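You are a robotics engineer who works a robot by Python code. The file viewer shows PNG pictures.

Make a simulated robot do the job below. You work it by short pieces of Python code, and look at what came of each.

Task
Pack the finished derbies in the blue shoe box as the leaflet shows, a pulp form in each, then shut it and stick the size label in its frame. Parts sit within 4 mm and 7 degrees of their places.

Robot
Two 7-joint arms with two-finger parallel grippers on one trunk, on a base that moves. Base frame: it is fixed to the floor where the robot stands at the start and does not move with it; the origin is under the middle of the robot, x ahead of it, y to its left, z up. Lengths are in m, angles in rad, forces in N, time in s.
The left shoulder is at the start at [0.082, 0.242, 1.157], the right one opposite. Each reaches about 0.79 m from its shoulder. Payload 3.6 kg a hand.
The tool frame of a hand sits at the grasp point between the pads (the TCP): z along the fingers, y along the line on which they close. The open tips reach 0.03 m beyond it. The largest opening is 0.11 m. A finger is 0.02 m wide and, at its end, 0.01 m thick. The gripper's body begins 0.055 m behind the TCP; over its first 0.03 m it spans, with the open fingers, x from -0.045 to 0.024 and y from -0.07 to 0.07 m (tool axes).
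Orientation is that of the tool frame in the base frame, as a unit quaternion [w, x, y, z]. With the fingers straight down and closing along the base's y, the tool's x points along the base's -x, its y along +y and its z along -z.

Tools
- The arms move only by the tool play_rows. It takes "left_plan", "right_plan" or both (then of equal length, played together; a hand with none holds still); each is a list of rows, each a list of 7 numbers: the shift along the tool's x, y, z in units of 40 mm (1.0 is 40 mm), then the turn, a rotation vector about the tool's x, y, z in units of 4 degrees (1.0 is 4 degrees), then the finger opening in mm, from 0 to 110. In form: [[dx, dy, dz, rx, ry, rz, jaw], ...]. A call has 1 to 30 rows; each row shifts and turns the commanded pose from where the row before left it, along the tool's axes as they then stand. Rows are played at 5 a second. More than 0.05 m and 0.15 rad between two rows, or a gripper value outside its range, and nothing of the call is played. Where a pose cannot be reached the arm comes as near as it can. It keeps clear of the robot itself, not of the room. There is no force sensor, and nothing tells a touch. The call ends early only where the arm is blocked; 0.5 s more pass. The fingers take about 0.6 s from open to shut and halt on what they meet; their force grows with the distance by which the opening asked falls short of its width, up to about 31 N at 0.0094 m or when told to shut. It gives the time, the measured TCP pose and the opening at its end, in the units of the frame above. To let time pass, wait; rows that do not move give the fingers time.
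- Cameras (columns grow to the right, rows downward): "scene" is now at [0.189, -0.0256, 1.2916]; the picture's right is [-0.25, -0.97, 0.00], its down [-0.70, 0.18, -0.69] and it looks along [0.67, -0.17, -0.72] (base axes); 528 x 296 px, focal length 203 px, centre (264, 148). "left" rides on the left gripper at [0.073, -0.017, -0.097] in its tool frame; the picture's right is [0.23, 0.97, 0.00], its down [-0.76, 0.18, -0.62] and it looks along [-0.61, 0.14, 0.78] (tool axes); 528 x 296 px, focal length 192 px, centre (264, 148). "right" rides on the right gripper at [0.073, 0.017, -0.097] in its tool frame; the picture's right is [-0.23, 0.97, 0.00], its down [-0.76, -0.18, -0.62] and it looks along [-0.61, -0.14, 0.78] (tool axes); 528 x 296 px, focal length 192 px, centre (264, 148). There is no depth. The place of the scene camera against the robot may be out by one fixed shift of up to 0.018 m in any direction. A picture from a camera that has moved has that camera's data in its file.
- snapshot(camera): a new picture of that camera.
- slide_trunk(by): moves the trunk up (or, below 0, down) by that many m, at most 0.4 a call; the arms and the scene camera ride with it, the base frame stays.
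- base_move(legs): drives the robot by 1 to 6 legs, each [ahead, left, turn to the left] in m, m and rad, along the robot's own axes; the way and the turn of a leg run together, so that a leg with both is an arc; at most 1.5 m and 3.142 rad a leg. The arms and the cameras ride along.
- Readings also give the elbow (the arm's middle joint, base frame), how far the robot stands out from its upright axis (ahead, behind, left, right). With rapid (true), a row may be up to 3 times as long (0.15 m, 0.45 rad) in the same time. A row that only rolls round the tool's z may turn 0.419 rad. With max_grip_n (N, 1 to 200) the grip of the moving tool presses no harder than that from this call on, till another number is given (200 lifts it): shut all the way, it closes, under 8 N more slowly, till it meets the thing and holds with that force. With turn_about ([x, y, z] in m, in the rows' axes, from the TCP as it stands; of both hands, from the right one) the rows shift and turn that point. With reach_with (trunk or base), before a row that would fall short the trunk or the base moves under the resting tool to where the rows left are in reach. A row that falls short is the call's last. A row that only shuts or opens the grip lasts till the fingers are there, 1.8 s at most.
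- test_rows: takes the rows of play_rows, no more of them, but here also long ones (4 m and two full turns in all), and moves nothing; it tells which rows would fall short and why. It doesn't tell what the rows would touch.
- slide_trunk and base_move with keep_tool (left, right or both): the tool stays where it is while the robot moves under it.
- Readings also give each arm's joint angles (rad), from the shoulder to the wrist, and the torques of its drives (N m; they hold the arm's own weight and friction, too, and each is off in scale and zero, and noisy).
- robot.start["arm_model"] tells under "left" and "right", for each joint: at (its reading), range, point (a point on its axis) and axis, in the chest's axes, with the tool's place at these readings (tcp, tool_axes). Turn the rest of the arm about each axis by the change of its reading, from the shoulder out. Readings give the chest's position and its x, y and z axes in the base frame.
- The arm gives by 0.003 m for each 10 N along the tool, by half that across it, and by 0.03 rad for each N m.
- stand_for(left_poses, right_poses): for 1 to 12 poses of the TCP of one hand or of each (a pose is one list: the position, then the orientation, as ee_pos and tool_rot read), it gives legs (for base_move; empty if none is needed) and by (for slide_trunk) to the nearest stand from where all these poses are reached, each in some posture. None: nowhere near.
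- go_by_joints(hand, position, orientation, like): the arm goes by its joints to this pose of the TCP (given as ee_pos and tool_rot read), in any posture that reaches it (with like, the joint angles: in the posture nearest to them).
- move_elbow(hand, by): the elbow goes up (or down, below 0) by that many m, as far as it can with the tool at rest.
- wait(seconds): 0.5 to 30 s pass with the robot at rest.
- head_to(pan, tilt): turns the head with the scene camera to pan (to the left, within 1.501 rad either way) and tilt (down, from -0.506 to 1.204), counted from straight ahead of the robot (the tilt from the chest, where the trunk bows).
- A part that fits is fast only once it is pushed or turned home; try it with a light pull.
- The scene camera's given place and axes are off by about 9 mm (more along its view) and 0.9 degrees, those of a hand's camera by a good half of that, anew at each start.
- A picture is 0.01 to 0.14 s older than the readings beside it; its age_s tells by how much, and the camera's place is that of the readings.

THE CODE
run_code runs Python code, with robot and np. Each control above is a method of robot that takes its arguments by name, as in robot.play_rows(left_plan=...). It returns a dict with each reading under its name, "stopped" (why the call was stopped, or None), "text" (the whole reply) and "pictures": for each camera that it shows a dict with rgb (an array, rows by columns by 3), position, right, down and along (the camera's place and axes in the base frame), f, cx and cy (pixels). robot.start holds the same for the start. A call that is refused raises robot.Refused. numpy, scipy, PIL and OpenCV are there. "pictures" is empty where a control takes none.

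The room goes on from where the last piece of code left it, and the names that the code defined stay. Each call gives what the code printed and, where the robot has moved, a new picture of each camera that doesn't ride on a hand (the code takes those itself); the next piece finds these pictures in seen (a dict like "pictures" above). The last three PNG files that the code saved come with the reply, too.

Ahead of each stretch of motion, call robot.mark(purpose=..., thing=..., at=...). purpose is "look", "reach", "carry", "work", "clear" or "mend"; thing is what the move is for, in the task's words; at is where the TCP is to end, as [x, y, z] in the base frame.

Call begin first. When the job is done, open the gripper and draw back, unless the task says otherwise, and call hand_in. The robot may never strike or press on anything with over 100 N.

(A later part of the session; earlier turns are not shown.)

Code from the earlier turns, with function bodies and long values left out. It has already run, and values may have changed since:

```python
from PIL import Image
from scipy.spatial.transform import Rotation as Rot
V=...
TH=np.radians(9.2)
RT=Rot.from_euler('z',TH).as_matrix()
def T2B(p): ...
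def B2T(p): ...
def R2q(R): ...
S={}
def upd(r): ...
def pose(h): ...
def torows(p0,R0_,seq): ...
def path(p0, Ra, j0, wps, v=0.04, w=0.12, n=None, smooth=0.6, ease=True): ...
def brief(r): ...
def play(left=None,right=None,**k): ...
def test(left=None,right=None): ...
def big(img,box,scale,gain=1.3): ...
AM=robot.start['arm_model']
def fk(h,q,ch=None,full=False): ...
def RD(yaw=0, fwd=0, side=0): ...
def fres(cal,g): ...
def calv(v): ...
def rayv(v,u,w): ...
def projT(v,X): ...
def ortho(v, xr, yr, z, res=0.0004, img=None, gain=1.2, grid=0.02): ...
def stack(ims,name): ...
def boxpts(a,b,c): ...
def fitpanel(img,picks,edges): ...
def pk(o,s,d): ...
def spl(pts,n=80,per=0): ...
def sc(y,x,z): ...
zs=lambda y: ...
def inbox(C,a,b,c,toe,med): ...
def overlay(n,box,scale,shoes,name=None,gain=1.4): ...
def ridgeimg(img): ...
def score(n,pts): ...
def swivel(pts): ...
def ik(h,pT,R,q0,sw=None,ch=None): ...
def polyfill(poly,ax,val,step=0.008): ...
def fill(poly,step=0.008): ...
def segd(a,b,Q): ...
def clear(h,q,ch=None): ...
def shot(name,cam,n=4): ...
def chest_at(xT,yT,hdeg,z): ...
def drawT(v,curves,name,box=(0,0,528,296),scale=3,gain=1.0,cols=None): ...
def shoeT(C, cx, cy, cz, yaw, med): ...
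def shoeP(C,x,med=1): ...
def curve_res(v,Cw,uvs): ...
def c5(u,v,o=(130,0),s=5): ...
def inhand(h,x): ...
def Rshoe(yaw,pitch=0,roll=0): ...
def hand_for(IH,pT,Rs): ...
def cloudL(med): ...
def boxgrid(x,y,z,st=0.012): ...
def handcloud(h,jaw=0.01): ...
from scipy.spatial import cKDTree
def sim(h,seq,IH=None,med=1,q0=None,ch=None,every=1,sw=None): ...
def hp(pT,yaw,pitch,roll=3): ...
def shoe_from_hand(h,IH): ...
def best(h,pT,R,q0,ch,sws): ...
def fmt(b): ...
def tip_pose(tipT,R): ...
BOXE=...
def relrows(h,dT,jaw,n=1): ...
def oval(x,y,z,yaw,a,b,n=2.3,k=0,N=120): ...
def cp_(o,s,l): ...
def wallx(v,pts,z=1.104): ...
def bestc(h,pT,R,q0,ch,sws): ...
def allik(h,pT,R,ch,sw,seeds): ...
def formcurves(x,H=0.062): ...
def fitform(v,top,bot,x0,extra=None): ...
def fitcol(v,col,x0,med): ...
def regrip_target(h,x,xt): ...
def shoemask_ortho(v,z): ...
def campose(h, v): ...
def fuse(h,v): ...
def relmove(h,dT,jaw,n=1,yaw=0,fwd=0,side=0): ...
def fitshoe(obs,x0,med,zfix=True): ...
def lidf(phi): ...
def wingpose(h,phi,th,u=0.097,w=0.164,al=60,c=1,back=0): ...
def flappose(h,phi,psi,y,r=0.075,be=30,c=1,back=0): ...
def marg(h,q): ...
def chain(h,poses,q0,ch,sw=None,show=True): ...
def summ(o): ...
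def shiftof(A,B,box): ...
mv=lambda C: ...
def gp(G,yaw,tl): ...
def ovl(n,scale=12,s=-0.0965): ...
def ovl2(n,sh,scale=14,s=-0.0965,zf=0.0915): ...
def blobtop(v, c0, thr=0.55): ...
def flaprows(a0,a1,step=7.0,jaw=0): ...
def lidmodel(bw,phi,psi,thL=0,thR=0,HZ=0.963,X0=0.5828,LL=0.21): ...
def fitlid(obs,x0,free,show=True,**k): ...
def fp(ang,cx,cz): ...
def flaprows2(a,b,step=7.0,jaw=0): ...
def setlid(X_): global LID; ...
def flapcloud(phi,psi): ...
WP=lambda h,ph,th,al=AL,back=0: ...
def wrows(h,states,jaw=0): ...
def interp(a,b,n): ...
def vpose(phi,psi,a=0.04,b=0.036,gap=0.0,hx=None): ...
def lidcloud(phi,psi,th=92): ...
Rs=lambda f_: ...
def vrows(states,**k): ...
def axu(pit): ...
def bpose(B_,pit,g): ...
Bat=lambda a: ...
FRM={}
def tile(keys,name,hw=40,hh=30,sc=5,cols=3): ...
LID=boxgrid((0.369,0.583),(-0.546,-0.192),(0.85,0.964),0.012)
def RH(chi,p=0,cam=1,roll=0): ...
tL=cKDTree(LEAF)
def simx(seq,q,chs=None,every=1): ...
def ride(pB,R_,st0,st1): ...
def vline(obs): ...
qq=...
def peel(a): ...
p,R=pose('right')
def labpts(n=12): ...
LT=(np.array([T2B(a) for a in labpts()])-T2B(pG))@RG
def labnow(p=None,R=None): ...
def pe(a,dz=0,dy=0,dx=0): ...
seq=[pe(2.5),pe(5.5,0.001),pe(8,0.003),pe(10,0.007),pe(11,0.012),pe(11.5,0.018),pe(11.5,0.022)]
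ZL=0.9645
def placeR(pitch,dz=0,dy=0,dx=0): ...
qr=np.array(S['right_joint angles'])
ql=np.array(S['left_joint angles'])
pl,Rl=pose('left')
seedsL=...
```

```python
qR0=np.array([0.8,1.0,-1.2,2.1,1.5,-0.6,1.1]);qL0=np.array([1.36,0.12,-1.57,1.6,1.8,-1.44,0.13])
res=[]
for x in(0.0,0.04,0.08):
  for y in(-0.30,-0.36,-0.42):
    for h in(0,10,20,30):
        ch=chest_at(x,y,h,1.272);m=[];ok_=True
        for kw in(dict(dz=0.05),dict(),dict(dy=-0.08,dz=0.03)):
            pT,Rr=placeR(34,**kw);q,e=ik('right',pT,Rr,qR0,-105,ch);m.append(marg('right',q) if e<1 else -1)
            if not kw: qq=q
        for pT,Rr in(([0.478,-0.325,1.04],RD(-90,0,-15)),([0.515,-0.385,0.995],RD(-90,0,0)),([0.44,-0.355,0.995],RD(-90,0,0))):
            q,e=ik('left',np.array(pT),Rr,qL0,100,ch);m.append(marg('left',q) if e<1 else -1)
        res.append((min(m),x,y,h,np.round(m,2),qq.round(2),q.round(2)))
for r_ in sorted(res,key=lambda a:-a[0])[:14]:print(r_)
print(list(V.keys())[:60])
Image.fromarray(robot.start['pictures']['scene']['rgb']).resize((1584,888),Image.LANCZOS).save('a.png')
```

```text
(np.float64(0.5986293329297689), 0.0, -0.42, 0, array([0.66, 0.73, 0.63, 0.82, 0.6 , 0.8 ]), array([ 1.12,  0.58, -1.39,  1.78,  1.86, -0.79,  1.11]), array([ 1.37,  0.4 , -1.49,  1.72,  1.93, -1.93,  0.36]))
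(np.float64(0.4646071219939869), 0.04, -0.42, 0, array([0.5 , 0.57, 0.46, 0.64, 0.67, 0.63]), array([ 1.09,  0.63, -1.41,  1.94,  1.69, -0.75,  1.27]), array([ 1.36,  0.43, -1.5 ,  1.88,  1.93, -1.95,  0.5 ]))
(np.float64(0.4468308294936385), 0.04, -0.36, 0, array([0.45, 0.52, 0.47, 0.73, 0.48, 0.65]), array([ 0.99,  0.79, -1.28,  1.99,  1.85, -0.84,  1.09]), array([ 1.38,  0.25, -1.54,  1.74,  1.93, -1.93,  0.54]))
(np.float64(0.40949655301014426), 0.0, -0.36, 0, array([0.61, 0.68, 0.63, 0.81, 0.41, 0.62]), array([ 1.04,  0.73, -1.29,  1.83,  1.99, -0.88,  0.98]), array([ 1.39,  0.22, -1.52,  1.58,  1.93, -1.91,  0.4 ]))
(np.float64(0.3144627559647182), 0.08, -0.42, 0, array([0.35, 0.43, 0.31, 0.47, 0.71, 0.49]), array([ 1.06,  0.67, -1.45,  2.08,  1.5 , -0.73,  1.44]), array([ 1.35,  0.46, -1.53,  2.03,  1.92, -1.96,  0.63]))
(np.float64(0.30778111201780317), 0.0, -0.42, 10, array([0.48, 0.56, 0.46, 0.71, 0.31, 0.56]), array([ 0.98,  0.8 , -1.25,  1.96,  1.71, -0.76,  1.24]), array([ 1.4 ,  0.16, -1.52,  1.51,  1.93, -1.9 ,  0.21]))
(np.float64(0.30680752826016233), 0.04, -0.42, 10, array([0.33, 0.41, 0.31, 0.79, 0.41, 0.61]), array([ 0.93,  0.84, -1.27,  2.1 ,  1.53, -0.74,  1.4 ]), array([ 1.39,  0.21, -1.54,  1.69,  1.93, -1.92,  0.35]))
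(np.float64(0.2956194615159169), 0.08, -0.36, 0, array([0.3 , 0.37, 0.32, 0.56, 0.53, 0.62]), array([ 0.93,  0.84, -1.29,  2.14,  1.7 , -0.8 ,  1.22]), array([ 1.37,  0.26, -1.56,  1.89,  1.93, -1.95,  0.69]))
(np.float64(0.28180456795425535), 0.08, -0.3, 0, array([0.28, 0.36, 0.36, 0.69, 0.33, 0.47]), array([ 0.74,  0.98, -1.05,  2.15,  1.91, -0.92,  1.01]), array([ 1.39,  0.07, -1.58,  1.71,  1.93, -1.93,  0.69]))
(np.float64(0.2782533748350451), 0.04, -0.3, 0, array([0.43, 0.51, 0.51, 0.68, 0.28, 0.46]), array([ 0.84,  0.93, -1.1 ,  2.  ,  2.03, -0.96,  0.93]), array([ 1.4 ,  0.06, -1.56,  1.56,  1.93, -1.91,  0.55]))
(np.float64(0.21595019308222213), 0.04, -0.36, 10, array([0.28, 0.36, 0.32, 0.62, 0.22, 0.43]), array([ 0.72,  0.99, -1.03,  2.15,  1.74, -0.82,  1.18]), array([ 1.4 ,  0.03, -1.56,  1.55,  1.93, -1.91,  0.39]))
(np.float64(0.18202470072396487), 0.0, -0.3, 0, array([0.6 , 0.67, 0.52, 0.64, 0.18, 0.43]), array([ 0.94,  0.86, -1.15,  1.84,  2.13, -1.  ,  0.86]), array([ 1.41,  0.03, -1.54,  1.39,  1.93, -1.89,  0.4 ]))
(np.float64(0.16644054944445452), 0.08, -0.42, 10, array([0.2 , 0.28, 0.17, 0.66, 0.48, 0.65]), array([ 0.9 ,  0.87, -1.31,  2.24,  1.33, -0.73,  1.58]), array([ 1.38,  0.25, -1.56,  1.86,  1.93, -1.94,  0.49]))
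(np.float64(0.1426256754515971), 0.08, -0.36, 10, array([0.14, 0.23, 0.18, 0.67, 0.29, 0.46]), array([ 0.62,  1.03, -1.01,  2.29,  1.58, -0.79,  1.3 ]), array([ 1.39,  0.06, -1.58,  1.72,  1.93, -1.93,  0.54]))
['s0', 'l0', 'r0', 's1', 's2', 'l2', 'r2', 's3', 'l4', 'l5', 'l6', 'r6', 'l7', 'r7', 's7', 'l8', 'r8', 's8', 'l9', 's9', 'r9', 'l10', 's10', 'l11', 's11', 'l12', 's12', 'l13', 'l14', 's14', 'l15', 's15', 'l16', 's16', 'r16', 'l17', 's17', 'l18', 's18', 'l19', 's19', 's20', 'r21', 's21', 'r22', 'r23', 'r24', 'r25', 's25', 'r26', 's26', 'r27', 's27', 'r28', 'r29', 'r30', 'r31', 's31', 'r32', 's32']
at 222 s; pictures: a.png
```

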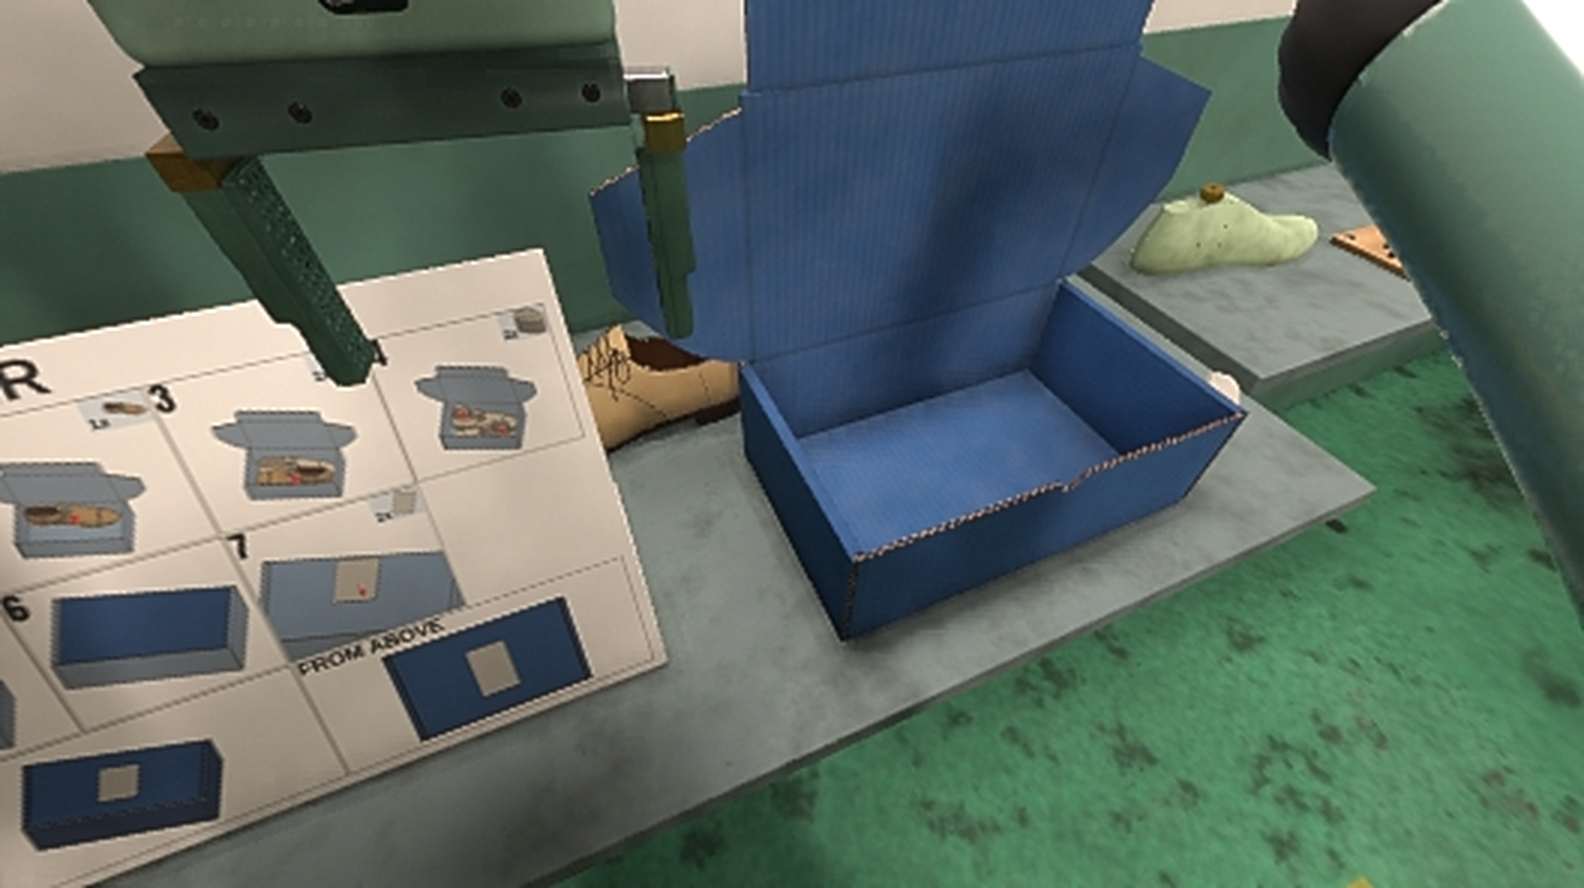

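```python
x,y,h=S['robot x, y, heading'];b=B2T(np.array([x,y,0]));st0=(b[0],b[1],np.degrees(h-TH),1.272);print(st0)
tB=cKDTree(LID)
pr,Rr=pose('right');pl,Rl=pose('left')
def clr(h,p_,R_,jaw,lab=False):
    Hc=handcloud(h,jaw/1000)
    if lab:Hc=np.vstack([Hc,LT])
    Hc=B2T(Hc@R_.T+p_);return 'box %.3f leaf %.3f wall %.3f zmin %.3f'%(tB.query(Hc)[0].min(),tL.query(Hc)[0].min(),0.863-Hc[:,0].max(),Hc[:,2].min())
DZ=0.10
for dz in(0.03,0.06,DZ):print(dz,'R',clr('right',pr+[0,0,dz],Rr,0,True),'L',clr('left',pl+[0,0,dz],Rl,20))
def arc(st0,st1,f):
    # constant-twist arc
    dh=np.radians(st1[2]-st0[2]);d=np.array(st1[:2])-st0[:2]
    if abs(dh)<1e-4:return (*(np.array(st0[:2])+f*d),st0[2],st0[3])
    k=np.sin(f*dh/2)/np.sin(dh/2);a=(f-1)*dh/2;Q=np.array([[np.cos(a),-np.sin(a)],[np.sin(a),np.cos(a)]])
    return (*(np.array(st0[:2])+k*Q@d),st0[2]+f*(st1[2]-st0[2]),st0[3])
st1=(0.045,-0.39,0,1.272)
er=np.array(S['right_elbow']);el=np.array(S['left_elbow'])
for f in np.linspace(0,1,11):
    s=arc(st0,st1,f);a,A=ride(pr+[0,0,DZ],Rr,st0,s);b_,B_=ride(pl+[0,0,DZ],Rl,st0,s)
    print(np.round(s[:3],2),'R',B2T(a).round(2),clr('right',a,A,0,True),'elb',B2T(ride(er,Rr,st0,s)[0]).round(2)[:2],'| L',B2T(b_).round(2),clr('left',b_,B_,20),B2T(ride(el,Rr,st0,s)[0]).round(2)[:2])
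print(S['stands out'],S['trunk travel left (down, up)'])
```

```text
(np.float64(0.1471119569903477), np.float64(-0.14498548931003433), np.float64(42.07972266420868), 1.272)
0.03 R box 0.176 leaf 0.060 wall 0.069 zmin 0.953 L box 0.374 leaf 0.175 wall 0.566 zmin 0.968
0.06 R box 0.184 leaf 0.050 wall 0.069 zmin 0.983 L box 0.377 leaf 0.190 wall 0.566 zmin 0.998
0.1 R box 0.201 leaf 0.039 wall 0.069 zmin 1.023 L box 0.385 leaf 0.210 wall 0.566 zmin 1.038
[ 0.15 -0.14 42.08] R [0.69 0.17 1.08] box 0.201 leaf 0.039 wall 0.069 zmin 1.023 elb [ 0.62 -0.27] | L [0.26 0.27 1.09] box 0.385 leaf 0.210 wall 0.566 zmin 1.038 [-0.13  0.26]
[ 0.15 -0.17 37.87] R [0.71 0.1  1.08] box 0.157 leaf 0.050 wall 0.044 zmin 1.023 elb [ 0.61 -0.33] | L [0.29 0.23 1.09] box 0.351 leaf 0.185 wall 0.537 zmin 1.038 [-0.1   0.25]
[ 0.14 -0.2  33.66] R [0.73 0.03 1.08] box 0.129 leaf 0.058 wall 0.024 zmin 1.023 elb [ 0.59 -0.39] | L [0.32 0.2  1.09] box 0.317 leaf 0.163 wall 0.511 zmin 1.038 [-0.07  0.24]
[ 0.14 -0.23 29.46] R [ 0.74 -0.04  1.08] box 0.123 leaf 0.076 wall 0.010 zmin 1.023 elb [ 0.57 -0.45] | L [0.34 0.15 1.09] box 0.281 leaf 0.144 wall 0.488 zmin 1.038 [-0.05  0.23]
[ 0.13 -0.25 25.25] R [ 0.74 -0.11  1.08] box 0.116 leaf 0.120 wall 0.002 zmin 1.023 elb [ 0.54 -0.51] | L [0.36 0.11 1.09] box 0.245 leaf 0.127 wall 0.468 zmin 1.038 [-0.02  0.21]
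[ 0.12 -0.28 21.04] R [ 0.74 -0.18  1.08] box 0.111 leaf 0.174 wall 0.000 zmin 1.023 elb [ 0.51 -0.56] | L [0.37 0.07 1.09] box 0.210 leaf 0.113 wall 0.452 zmin 1.038 [0.  0.2]
[ 0.11 -0.3  16.83] R [ 0.74 -0.25  1.08] box 0.103 leaf 0.230 wall 0.004 zmin 1.023 elb [ 0.48 -0.62] | L [0.39 0.03 1.09] box 0.177 leaf 0.103 wall 0.439 zmin 1.038 [0.03 0.18]
[ 0.09 -0.33 12.62] R [ 0.72 -0.32  1.08] box 0.093 leaf 0.271 wall 0.013 zmin 1.023 elb [ 0.44 -0.67] | L [ 0.4  -0.02  1.09] box 0.147 leaf 0.095 wall 0.430 zmin 1.038 [0.05 0.16]
[ 0.08 -0.35  8.42] R [ 0.71 -0.39  1.08] box 0.083 leaf 0.318 wall 0.029 zmin 1.023 elb [ 0.4  -0.72] | L [ 0.4  -0.07  1.09] box 0.124 leaf 0.091 wall 0.424 zmin 1.038 [0.07 0.14]
[ 0.06 -0.37  4.21] R [ 0.69 -0.46  1.08] box 0.072 leaf 0.369 wall 0.049 zmin 1.023 elb [ 0.36 -0.76] | L [ 0.41 -0.11  1.09] box 0.111 leaf 0.094 wall 0.421 zmin 1.038 [0.09 0.12]
[ 0.04 -0.39  0.  ] R [ 0.66 -0.52  1.08] box 0.072 leaf 0.423 wall 0.076 zmin 1.023 elb [ 0.31 -0.8 ] | L [ 0.41 -0.16  1.09] box 0.105 leaf 0.115 wall 0.423 zmin 1.038 [0.11 0.09]
[0.645, 0.302, 0.559, 0.474] [-0.386, 0.377]
at 222 s; pictures: none, as the robot has not moved
```

```python
HR=np.vstack([handcloud('right',0),LT]);HL=handcloud('left',0.02)
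def ev(legs,DZ,show=False):
    o=[];s0=st0
    for s1 in legs:
        for f in np.linspace(0,1,9):
            s=arc(s0,s1,f);a,A=ride(pr+[0,0,DZ],Rr,st0,s);b_,B_=ride(pl+[0,0,DZ],Rl,st0,s)
            H=B2T(HR@A.T+a);G=B2T(HL@B_.T+b_)
            o.append((tB.query(H)[0].min(),tL.query(H)[0].min(),0.863-H[:,0].max(),tL.query(G)[0].min(),tB.query(G)[0].min(),B2T(ride(el,Rr,st0,s)[0])[1]))
            if show:print(np.round(s[:3],2),B2T(a).round(3),np.round(o[-1],3))
        s0=s1
    o=np.array(o);return np.r_[o[:,:5].min(0),o[:,5].max()]
st1=(0.04,-0.39,0,1.272)
for DZ in(0.08,0.10):
  for m in[(0.065,-0.22,24),(0.08,-0.25,26),(0.09,-0.26,28),(0.10,-0.27,30),(0.11,-0.28,34),(0.07,-0.27,22),(0.09,-0.30,28)]:
    print(DZ,m,ev([(*m,1.272),st1],DZ).round(3))
```

```text
0.08 (0.065, -0.22, 24) [0.046 0.03  0.045 0.096 0.085 0.256]
0.08 (0.08, -0.25, 26) [0.046 0.036 0.038 0.096 0.085 0.256]
0.08 (0.09, -0.26, 28) [0.047 0.039 0.033 0.096 0.085 0.256]
0.08 (0.1, -0.27, 30) [0.048 0.04  0.029 0.096 0.085 0.256]
0.08 (0.11, -0.28, 34) [0.049 0.038 0.028 0.097 0.085 0.256]
0.08 (0.07, -0.27, 22) [0.046 0.04  0.043 0.097 0.085 0.256]
0.08 (0.09, -0.3, 28) [0.047 0.041 0.036 0.099 0.085 0.256]
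0.1 (0.065, -0.22, 24) [0.064 0.025 0.045 0.105 0.105 0.256]
0.1 (0.08, -0.25, 26) [0.065 0.033 0.038 0.106 0.105 0.256]
0.1 (0.09, -0.26, 28) [0.066 0.035 0.033 0.106 0.105 0.256]
0.1 (0.1, -0.27, 30) [0.066 0.037 0.029 0.106 0.105 0.256]
0.1 (0.11, -0.28, 34) [0.067 0.035 0.028 0.106 0.105 0.256]
0.1 (0.07, -0.27, 22) [0.065 0.036 0.043 0.107 0.105 0.256]
0.1 (0.09, -0.3, 28) [0.066 0.037 0.036 0.108 0.105 0.256]
at 222 s; pictures: none, as the robot has not moved
```

```python
robot.mark(purpose='carry',thing='size label',at=[float(a) for a in pr+[0,0,0.085]])
r=upd(robot.slide_trunk(by=0.085));brief(r)
pr,Rr=pose('right');pl,Rl=pose('left');el=np.array(S['left_elbow']);er=np.array(S['right_elbow'])
print(S['chest position'],ev([(0.07,-0.27,22,1.272),st1],0).round(3))
shot('s3','scene',3)
drawT('s3',[labnow(),labpts()],'a.png',(225,50,325,130),9,1.0)
```

```text
t 223.4 stopped None
left T [0.2623 0.2696 1.0742] open 0.0204 q [-0.372, 0.41, -0.271, 2.47, -0.028, -1.15, 1.004] elbT [-0.1298  0.0847  1.0793]
right T [0.6962 0.1701 1.069 ] open 0.0 q [0.997, 0.595, -1.47, 1.127, 0.496, 0.564, 2.288] elbT [ 0.6023 -0.2635  1.2019]
[0.1782, -0.107, 1.3576] [0.052 0.04  0.04  0.099 0.09  0.085]
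at 223 s; pictures: scene, a.png
```

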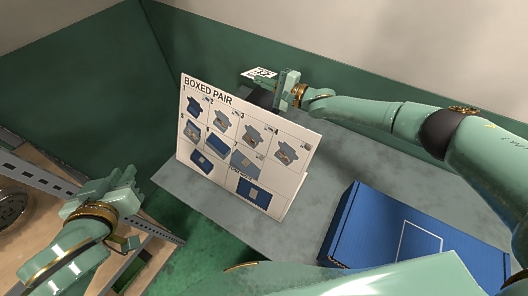

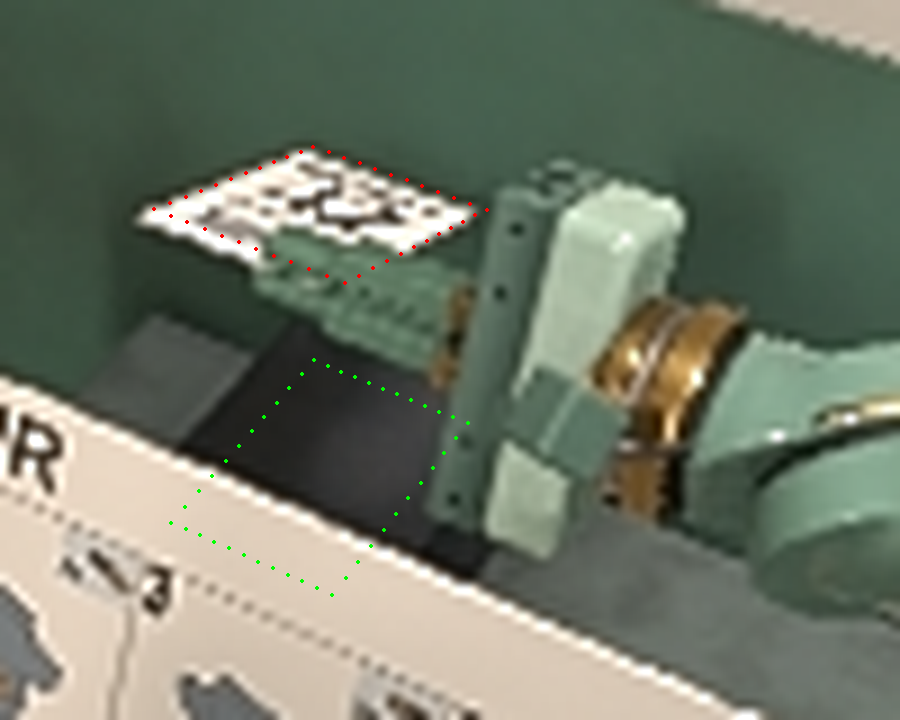

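```python
def legs_to(sts):
    x,y,h=S['robot x, y, heading'];out=[]
    for xT,yT,hd in sts:
        tgt=T2B([xT,yT,0]);dh=TH+np.radians(hd)-h
        d=Rot.from_euler('z',-(h+dh/2)).apply(tgt-[x,y,0])/np.sinc(dh/2/np.pi)
        out.append([float(d[0]),float(d[1]),float(dh)]);x,y,h=tgt[0],tgt[1],h+dh
    return out
lg=legs_to([(0.07,-0.27,22),(0.04,-0.39,0)]);print(lg)
robot.mark(purpose='carry',thing='size label',at=[float(a) for a in ride(pr,Rr,st0,st1)[0]])
r=upd(robot.base_move(legs=lg));brief(r)
x,y,h=S['robot x, y, heading'];print(B2T(np.array([x,y,0])),np.degrees(h-TH))
```

```text
[[-0.1323638778245763, -0.06539776593913417, -0.3504572733777692], [-0.05266885014770016, -0.11276242955391876, -0.3839724354387525]]
t 226.7 stopped None
left T [ 0.4018 -0.1551  1.0752] open 0.0204 q [-0.372, 0.41, -0.271, 2.471, -0.028, -1.152, 1.005] elbT [-0.0172 -0.0304  1.0828]
right T [ 0.6571 -0.5188  1.071 ] open 0.0 q [0.997, 0.597, -1.47, 1.129, 0.496, 0.565, 2.29] elbT [ 0.301  -0.7828  1.2034]
[ 0.0417 -0.3909  0.    ] 0.31109939917166585
at 227 s; pictures: scene
```

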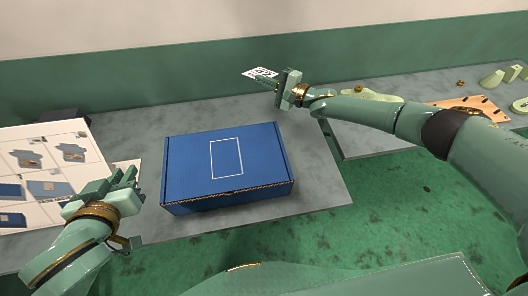

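```python
shot('sA','scene',6)
print(type(FRM),np.array(FRM).shape)
drawT('sA',[np.array(FRM).reshape(-1,3)[::2],np.concatenate(BOXE)[::2]],'a.png',(150,110,310,225),8,1.0)
qr=np.array(S['right_joint angles']);ql=np.array(S['left_joint angles'])
pH,RHv=placeR(34,dz=0.03)
for sw in(-100,-110,-120):
    qT,e=ik('right',pH,RHv,qR0,sw);print(sw,qT.round(2),e,marg('right',qT))
qT,e=ik('right',pH,RHv,qR0,-110)
for f in np.linspace(0,1,11):
    q=qr+f*(qT-qr);a,A=fk('right',q)[:2];H=B2T(HR@A.T+a)
    print('%.1f'%f,B2T(a).round(3),(RT.T@A)[:,2].round(2),'box %.3f wall %.3f'%(tB.query(H)[0].min(),0.863-H[:,0].max()),clear('right',q)[0]['lid'],clear('right',q)[1])
```

```text
<class 'dict'> ()
Traceback (most recent call last):
  File "code173", line 3, in <module>
    drawT('sA',[np.array(FRM).reshape(-1,3)[::2],np.concatenate(BOXE)[::2]],'a.png',(150,110,310,225),8,1.0)
                ~~~~~~~~~~~~~~~~~~~~~^^^^^^
ValueError: cannot reshape array of size 1 into shape (3)
at 227 s; pictures: none, as the robot has not moved
```

```python
print({k:(np.array(v).shape if hasattr(v,'__len__') else v) for k,v in FRM.items()})
def rect(x0,x1,y0,y1,z,n=14):
    xs=np.linspace(x0,x1,n);ys=np.linspace(y0,y1,n)
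    return np.array([[x,y0,z] for x in xs]+[[x1,y,z] for y in ys]+[[x,y1,z] for x in xs]+[[x0,y,z] for y in ys])
FR=rect(0.4155,0.5405,-0.411,-0.3278,ZL)
drawT('sA',[FR,np.concatenate(BOXE)[::2]],'a.png',(150,110,310,225),8,1.0)
qr=np.array(S['right_joint angles']);ql=np.array(S['left_joint angles'])
pH,RHv=placeR(34,dz=0.03)
for sw in(-100,-110,-120):
    qT,e=ik('right',pH,RHv,qR0,sw);print(sw,qT.round(2),e,marg('right',qT))
qT,e=ik('right',pH,RHv,qR0,-110)
for f in np.linspace(0,1,11):
    q=qr+f*(qT-qr);a,A=fk('right',q)[:2];H=B2T(HR@A.T+a)
    print('%.1f'%f,B2T(a).round(3),(RT.T@A)[:,2].round(2),'box %.3f wall %.3f'%(tB.query(H)[0].min(),0.863-H[:,0].max()),clear('right',q)[0]['lid'],clear('right',q)[1])
```

```text
{'BR': (3,), 'FR': (3,), 'FL': (3,), 'BL': (3,)}
-100 [ 1.    0.67 -1.49  1.79  1.88 -0.65  0.9 ] 2.615881656589563e-05 0.7193178673458283
-110 [ 0.84  0.64 -1.28  1.79  1.81 -0.82  0.97] 2.0122413279318484e-05 0.7193034990875045
-120 [ 0.69  0.59 -1.07  1.79  1.76 -0.98  1.01] 1.750126578535316e-05 0.7192911532465986
0.0 [ 0.656 -0.519  1.071] [ 0.67  0.75 -0.01] box 0.057 wall 0.081 [0.342 0.158 0.114] [ 0.301 -0.781  1.203]
0.1 [ 0.654 -0.511  1.064] [ 0.7   0.72 -0.07] box 0.051 wall 0.083 [0.342 0.151 0.108] [ 0.299 -0.783  1.201]
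0.2 [ 0.647 -0.501  1.055] [ 0.71  0.7  -0.13] box 0.045 wall 0.091 [0.342 0.146 0.102] [ 0.296 -0.784  1.198]
0.3 [ 0.636 -0.489  1.046] [ 0.69  0.69 -0.21] box 0.038 wall 0.103 [0.341 0.143 0.095] [ 0.293 -0.785  1.195]
0.4 [ 0.62  -0.476  1.037] [ 0.66  0.69 -0.29] box 0.032 wall 0.119 [0.341 0.143 0.09 ] [ 0.29  -0.786  1.193]
0.5 [ 0.598 -0.461  1.03 ] [ 0.6   0.71 -0.37] box 0.032 wall 0.140 [0.341 0.145 0.087] [ 0.287 -0.788  1.191]
0.6 [ 0.572 -0.446  1.024] [ 0.52  0.74 -0.44] box 0.032 wall 0.166 [0.341 0.149 0.085] [ 0.285 -0.789  1.188]
0.7 [ 0.541 -0.43   1.022] [ 0.41  0.77 -0.49] box 0.019 wall 0.197 [0.341 0.155 0.086] [ 0.282 -0.79   1.186]
0.8 [ 0.507 -0.416  1.023] [ 0.29  0.8  -0.53] box 0.016 wall 0.235 [0.342 0.162 0.09 ] [ 0.279 -0.792  1.184]
0.9 [ 0.469 -0.404  1.029] [ 0.15  0.82 -0.56] box 0.020 wall 0.278 [0.342 0.171 0.097] [ 0.276 -0.793  1.181]
1.0 [ 0.428 -0.395  1.038] [ 0.    0.83 -0.56] box 0.031 wall 0.328 [0.342 0.181 0.107] [ 0.273 -0.794  1.179]
at 227 s; pictures: a.png
```

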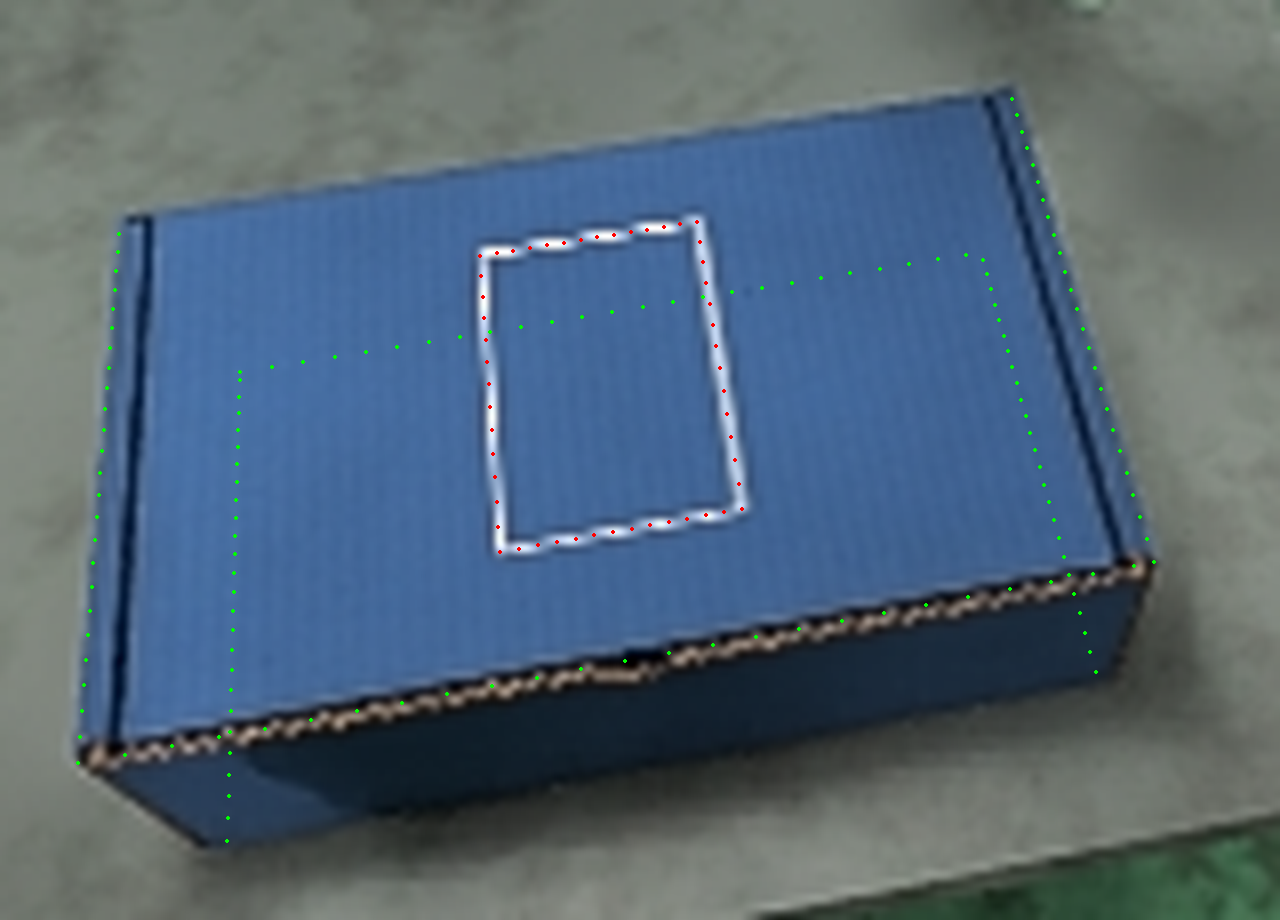

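```python
pH,RHv=placeR(34,dz=0.06)
qT,e=ik('right',pH,RHv,qR0,-110);print(qT.round(2))
print([round(float(B2T(HR@fk('right',qr+f*(qT-qr))[1].T+fk('right',qr+f*(qT-qr))[0])[:,2].min()),3) for f in np.linspace(0,1,11)])
robot.mark(purpose='carry',thing='size label',at=[float(a) for a in T2B(pH)])
r=upd(robot.go_by_joints(hand='right',position=[float(a) for a in T2B(pH)],orientation=[float(a) for a in R2q(RHv)],like=[float(a) for a in qT]));brief(r)
shot('sB','scene',6);shot('rB','right',4)
drawT('sB',[FR,labnow()],'a.png',(185,110,285,195),11,1.0)
big(V['rB'][1]['rgb'].astype(float),(0,0,528,296),3,1.2).save('b.png')
```

```text
[ 0.88  0.66 -1.26  1.86  1.8  -0.86  1.07]
[1.01, 1.01, 1.01, 1.009, 1.01, 1.007, 1.003, 1.003, 1.006, 1.013, 1.025]
Traceback (most recent call last):
  File "code175", line 5, in <module>
    r=upd(robot.go_by_joints(hand='right',position=[float(a) for a in T2B(pH)],orientation=[float(a) for a in R2q(RHv)],like=[float(a) for a in qT]));brief(r)
          ~~~~~~~~~~~~~~~~~~^^^^^^^^^^^^^^^^^^^^^^^^^^^^^^^^^^^^^^^^^^^^^^^^^^^^^^^^^^^^^^^^^^^^^^^^^^^^^^^^^^^^^^^^^^^^^^^^^^^^^^^^^^^^^^^^^^^^^^^^
Refused: it found no way there; nothing moved
at 227 s; pictures: scene
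```

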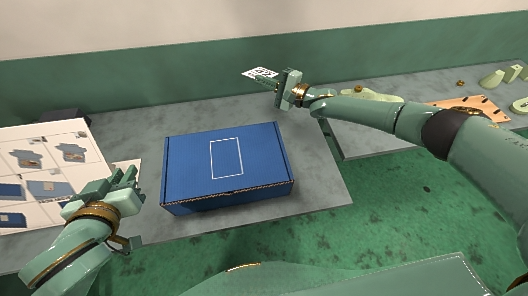

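```python
done=False
for dz in(0.08,0.10,0.13):
    pH,RHv=placeR(34,dz=dz)
    qT,e=ik('right',pH,RHv,qR0,-110);print(dz,qT.round(2))
    robot.mark(purpose='carry',thing='size label',at=[float(a) for a in T2B(pH)])
    try:
        r=upd(robot.go_by_joints(hand='right',position=[float(a) for a in T2B(pH)],orientation=[float(a) for a in R2q(RHv)],like=[float(a) for a in qT]));brief(r);done=True;break
    except robot.Refused as ex: print(ex)
if done:
    shot('sB','scene',6);shot('rB','right',4)
    drawT('sB',[FR,labnow()],'a.png',(185,100,285,195),10,1.0)
    big(V['rB'][1]['rgb'].astype(float),(0,0,528,296),3,1.2).save('b.png')
```

```text
0.08 [ 0.92  0.67 -1.24  1.9   1.8  -0.88  1.13]
t 229.3 stopped None
left T [ 0.4017 -0.1554  1.0753] open 0.0204 q [-0.372, 0.412, -0.271, 2.471, -0.028, -1.152, 1.005] elbT [-0.0172 -0.0304  1.0828]
right T [ 0.4277 -0.3941  1.0893] open 0.0 q [0.918, 0.675, -1.248, 1.908, 1.803, -0.874, 1.131] elbT [ 0.2837 -0.808   1.1966]
at 229 s; pictures: scene, a.png, b.png
```

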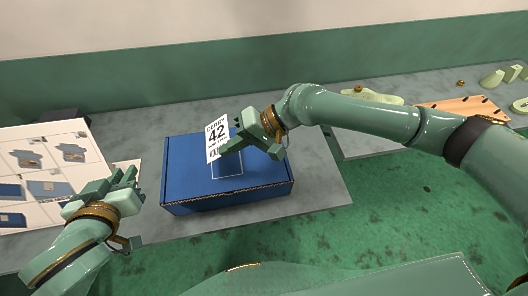

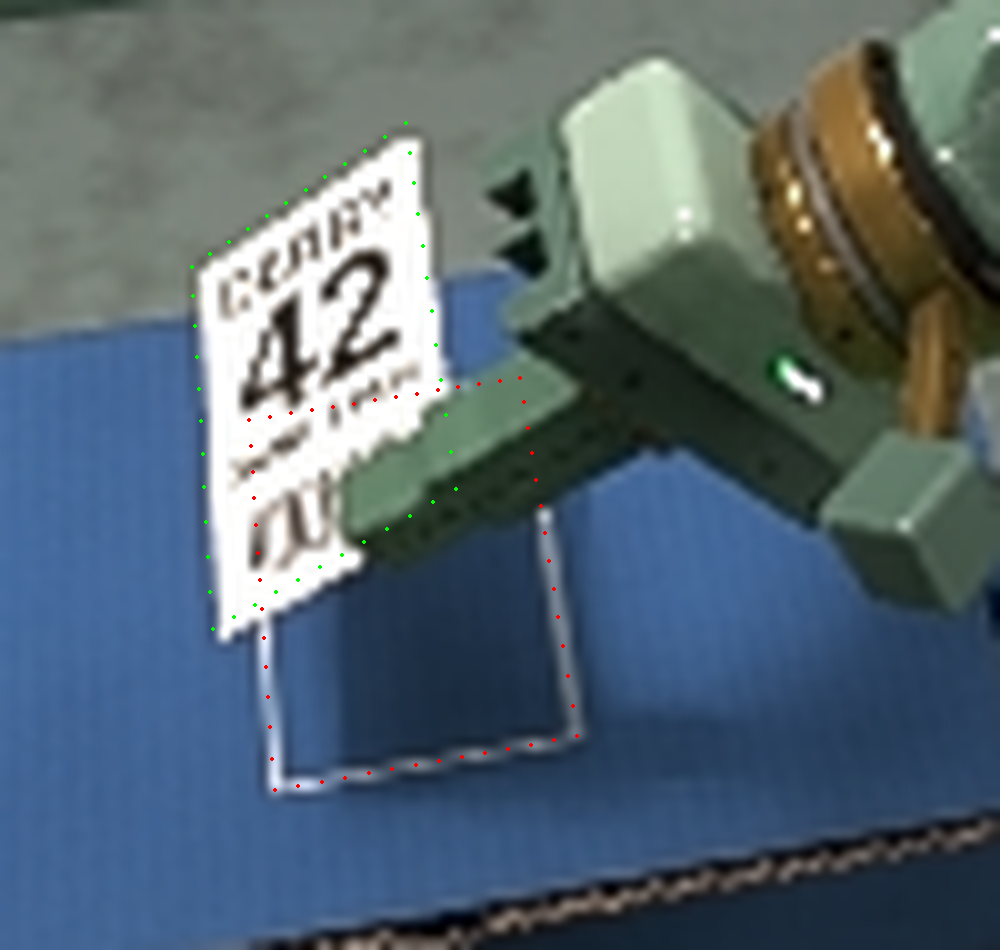

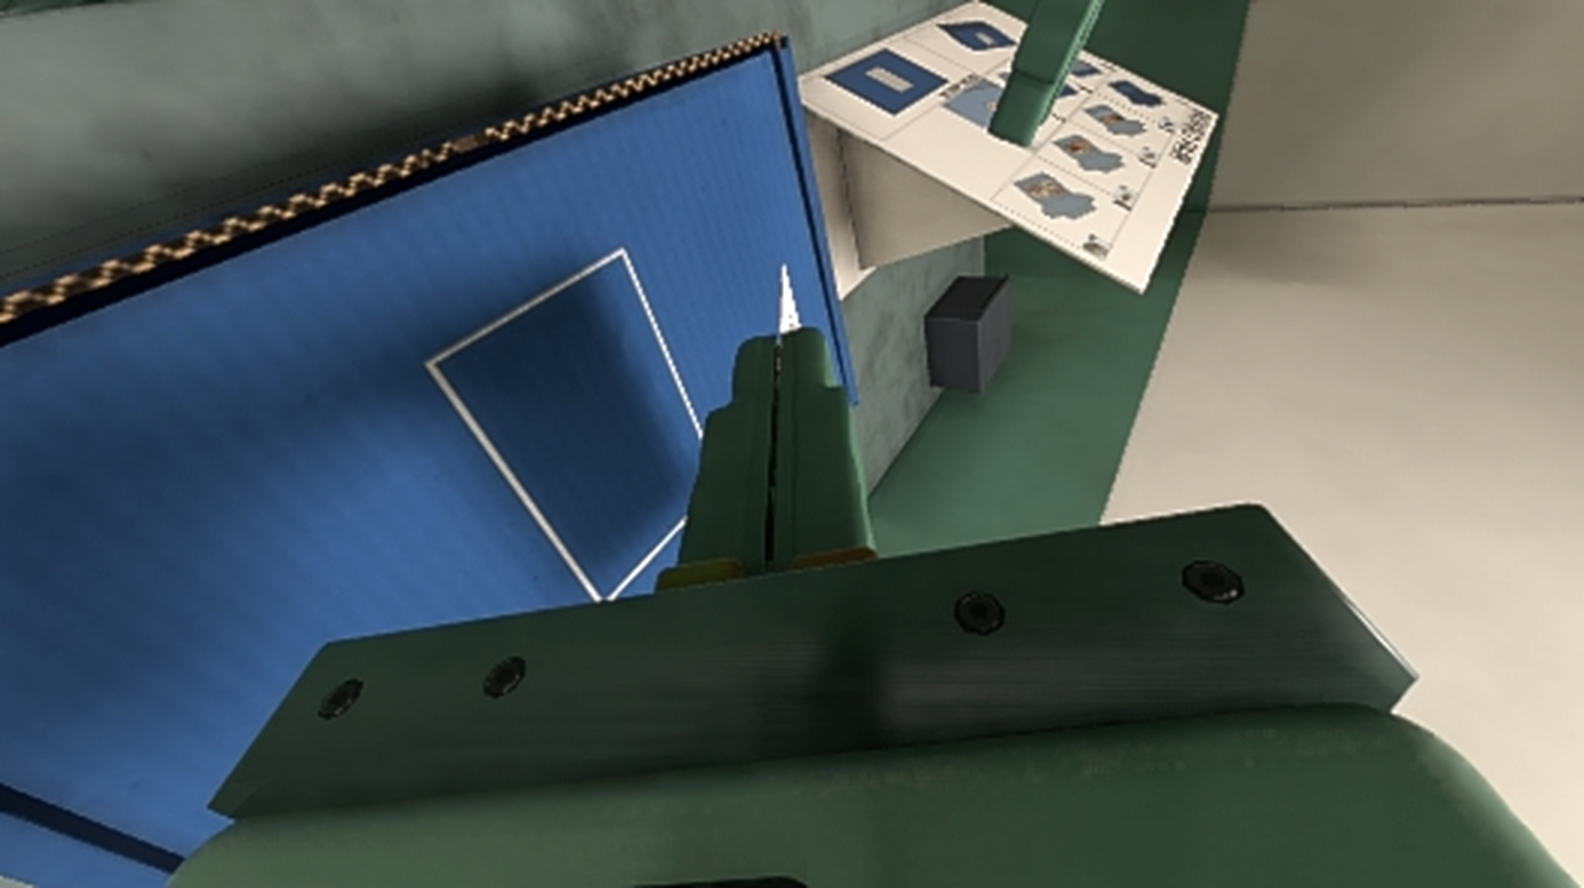

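```python
pLh=np.array([0.478,-0.303,1.045]);RLh=RD(-90,0,-15)
pl,Rl=pose('left');pr,Rr=pose('right')
seqL=path(pl,Rl,20,[(T2B([0.45,-0.22,1.085]),Rl@Rot.from_rotvec(0.6*Rot.from_matrix(Rl.T@RLh).as_rotvec()).as_matrix(),6),(T2B(pLh),RLh,0)],v=0.035,w=0.125)
pD,RDn=placeR(34,dz=0.014,dx=0.003)
seqR=path(pr,Rr,0,[(T2B(pD),RDn,0)],n=len(seqL))
rl,rr=torows(pl,Rl,seqL),torows(pr,Rr,seqR);print(len(rl))
t=test(rl,rr);print(t['text'][:600])
q=np.array(S['left_joint angles'])
for (a,A,j),(b_,B_,_) in zip(seqL,seqR):
    q,e=ik('left',B2T(a),A,q);G=B2T(handcloud('left',j/1000)@A.T+a);H=B2T(HR@B_.T+b_)
    print(B2T(a).round(3),'e%.1f'%e,q.round(2),'box %.3f leaf %.3f other %.3f'%(tB.query(G)[0].min(),tL.query(G)[0].min(),cKDTree(H).query(G)[0].min()),clear('left',q)[0]['leaf'])
```

```text
17
17 rows: every row is in reach
every row is in reach
[ 0.405 -0.159  1.076] e0.0 [-0.34  0.45 -0.28  2.47  0.05 -1.18  0.97] box 0.091 leaf 0.113 other 0.141 [0.474 0.32  0.197]
[ 0.41  -0.166  1.077] e0.0 [-0.28  0.52 -0.3   2.47  0.19 -1.23  0.92] box 0.089 leaf 0.116 other 0.141 [0.46  0.314 0.195]
[ 0.415 -0.173  1.078] e0.0 [-0.21  0.59 -0.32  2.46  0.33 -1.28  0.86] box 0.088 leaf 0.119 other 0.138 [0.445 0.308 0.193]
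[ 0.42  -0.18   1.079] e0.0 [-0.13  0.65 -0.34  2.45  0.47 -1.33  0.81] box 0.088 leaf 0.124 other 0.131 [0.43  0.301 0.191]
[ 0.425 -0.187  1.08 ] e0.0 [-0.05  0.7  -0.38  2.43  0.61 -1.37  0.75] box 0.088 leaf 0.129 other 0.125 [0.415 0.293 0.189]
[ 0.43  -0.194  1.081] e0.0 [ 0.05  0.73 -0.41  2.41  0.75 -1.41  0.69] box 0.088 leaf 0.134 other 0.119 [0.4   0.284 0.187]
[ 0.435 -0.2    1.082] e0.0 [ 0.14  0.75 -0.45  2.37  0.89 -1.46  0.62] box 0.088 leaf 0.135 other 0.114 [0.385 0.275 0.186]
[ 0.441 -0.207  1.083] e0.0 [ 0.23  0.76 -0.5   2.33  1.03 -1.51  0.55] box 0.088 leaf 0.130 other 0.109 [0.37  0.266 0.185]
[ 0.446 -0.214  1.084] e0.0 [ 0.33  0.76 -0.54  2.29  1.16 -1.57  0.48] box 0.088 leaf 0.126 other 0.105 [0.355 0.256 0.184]
[ 0.451 -0.223  1.083] e0.0 [ 0.42  0.74 -0.59  2.23  1.27 -1.64  0.42] box 0.087 leaf 0.125 other 0.100 [0.34  0.246 0.185]
[ 0.455 -0.235  1.078] e0.0 [ 0.5   0.7  -0.64  2.16  1.36 -1.71  0.36] box 0.081 leaf 0.129 other 0.089 [0.324 0.236 0.188]
[ 0.46  -0.249  1.071] e0.0 [ 0.57  0.65 -0.7   2.09  1.44 -1.77  0.3 ] box 0.075 leaf 0.135 other 0.077 [0.308 0.226 0.193]
[ 0.464 -0.262  1.065] e0.0 [ 0.64  0.6  -0.75  2.01  1.51 -1.84  0.25] box 0.068 leaf 0.136 other 0.066 [0.294 0.216 0.2  ]
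[ 0.469 -0.275  1.058] e0.0 [ 0.7   0.55 -0.81  1.92  1.58 -1.91  0.19] box 0.062 leaf 0.130 other 0.057 [0.28  0.208 0.208]
[ 0.473 -0.288  1.052] e0.0 [ 0.76  0.49 -0.85  1.82  1.64 -1.97  0.14] box 0.056 leaf 0.129 other 0.048 [0.268 0.2   0.216]
[ 0.476 -0.298  1.047] e0.0 [ 0.8   0.44 -0.89  1.75  1.69 -2.02  0.09] box 0.052 leaf 0.131 other 0.043 [0.259 0.196 0.223]
[ 0.478 -0.303  1.045] e0.0 [ 0.82  0.42 -0.91  1.71  1.71 -2.04  0.07] box 0.049 leaf 0.133 other 0.041 [0.256 0.195 0.227]
at 229 s; pictures: scene
```

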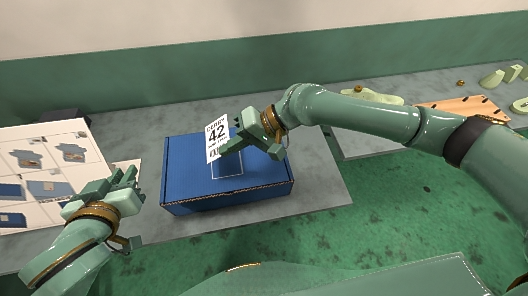

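```python
robot.mark(purpose='carry',thing='size label',at=[float(a) for a in T2B(pD)])
r=play(left=rl,right=rr)
shot('sC','scene',6);shot('lC','left',6);shot('rC','right',4)
drawT('sC',[FR,labnow()],'a.png',(185,110,285,195),10,1.0)
drawT('lC',[FR,labnow()],'b.png',(0,0,528,296),3,1.1)
drawT('rC',[FR,labnow()],'c.png',(170,40,330,200),6,1.1)
```

```text
t 233.0 stopped None
left T [ 0.4783 -0.3043  1.0449] open 0.0003 q [0.843, 0.435, -0.944, 1.716, 1.717, -2.004, 0.068] elbT [ 0.2992 -0.0369  1.169 ]
right T [ 0.4326 -0.3966  1.0204] open 0.0 q [0.801, 0.621, -1.253, 1.747, 1.815, -0.827, 0.916] elbT [ 0.268  -0.7882  1.1688]
["left joints allow a turn about the tool's z of: [3.142, -2.967]", "right joints allow a turn about the tool's z of: [2.967, -4.014]"]
at 233 s; pictures: scene, a.png, b.png, c.png
```

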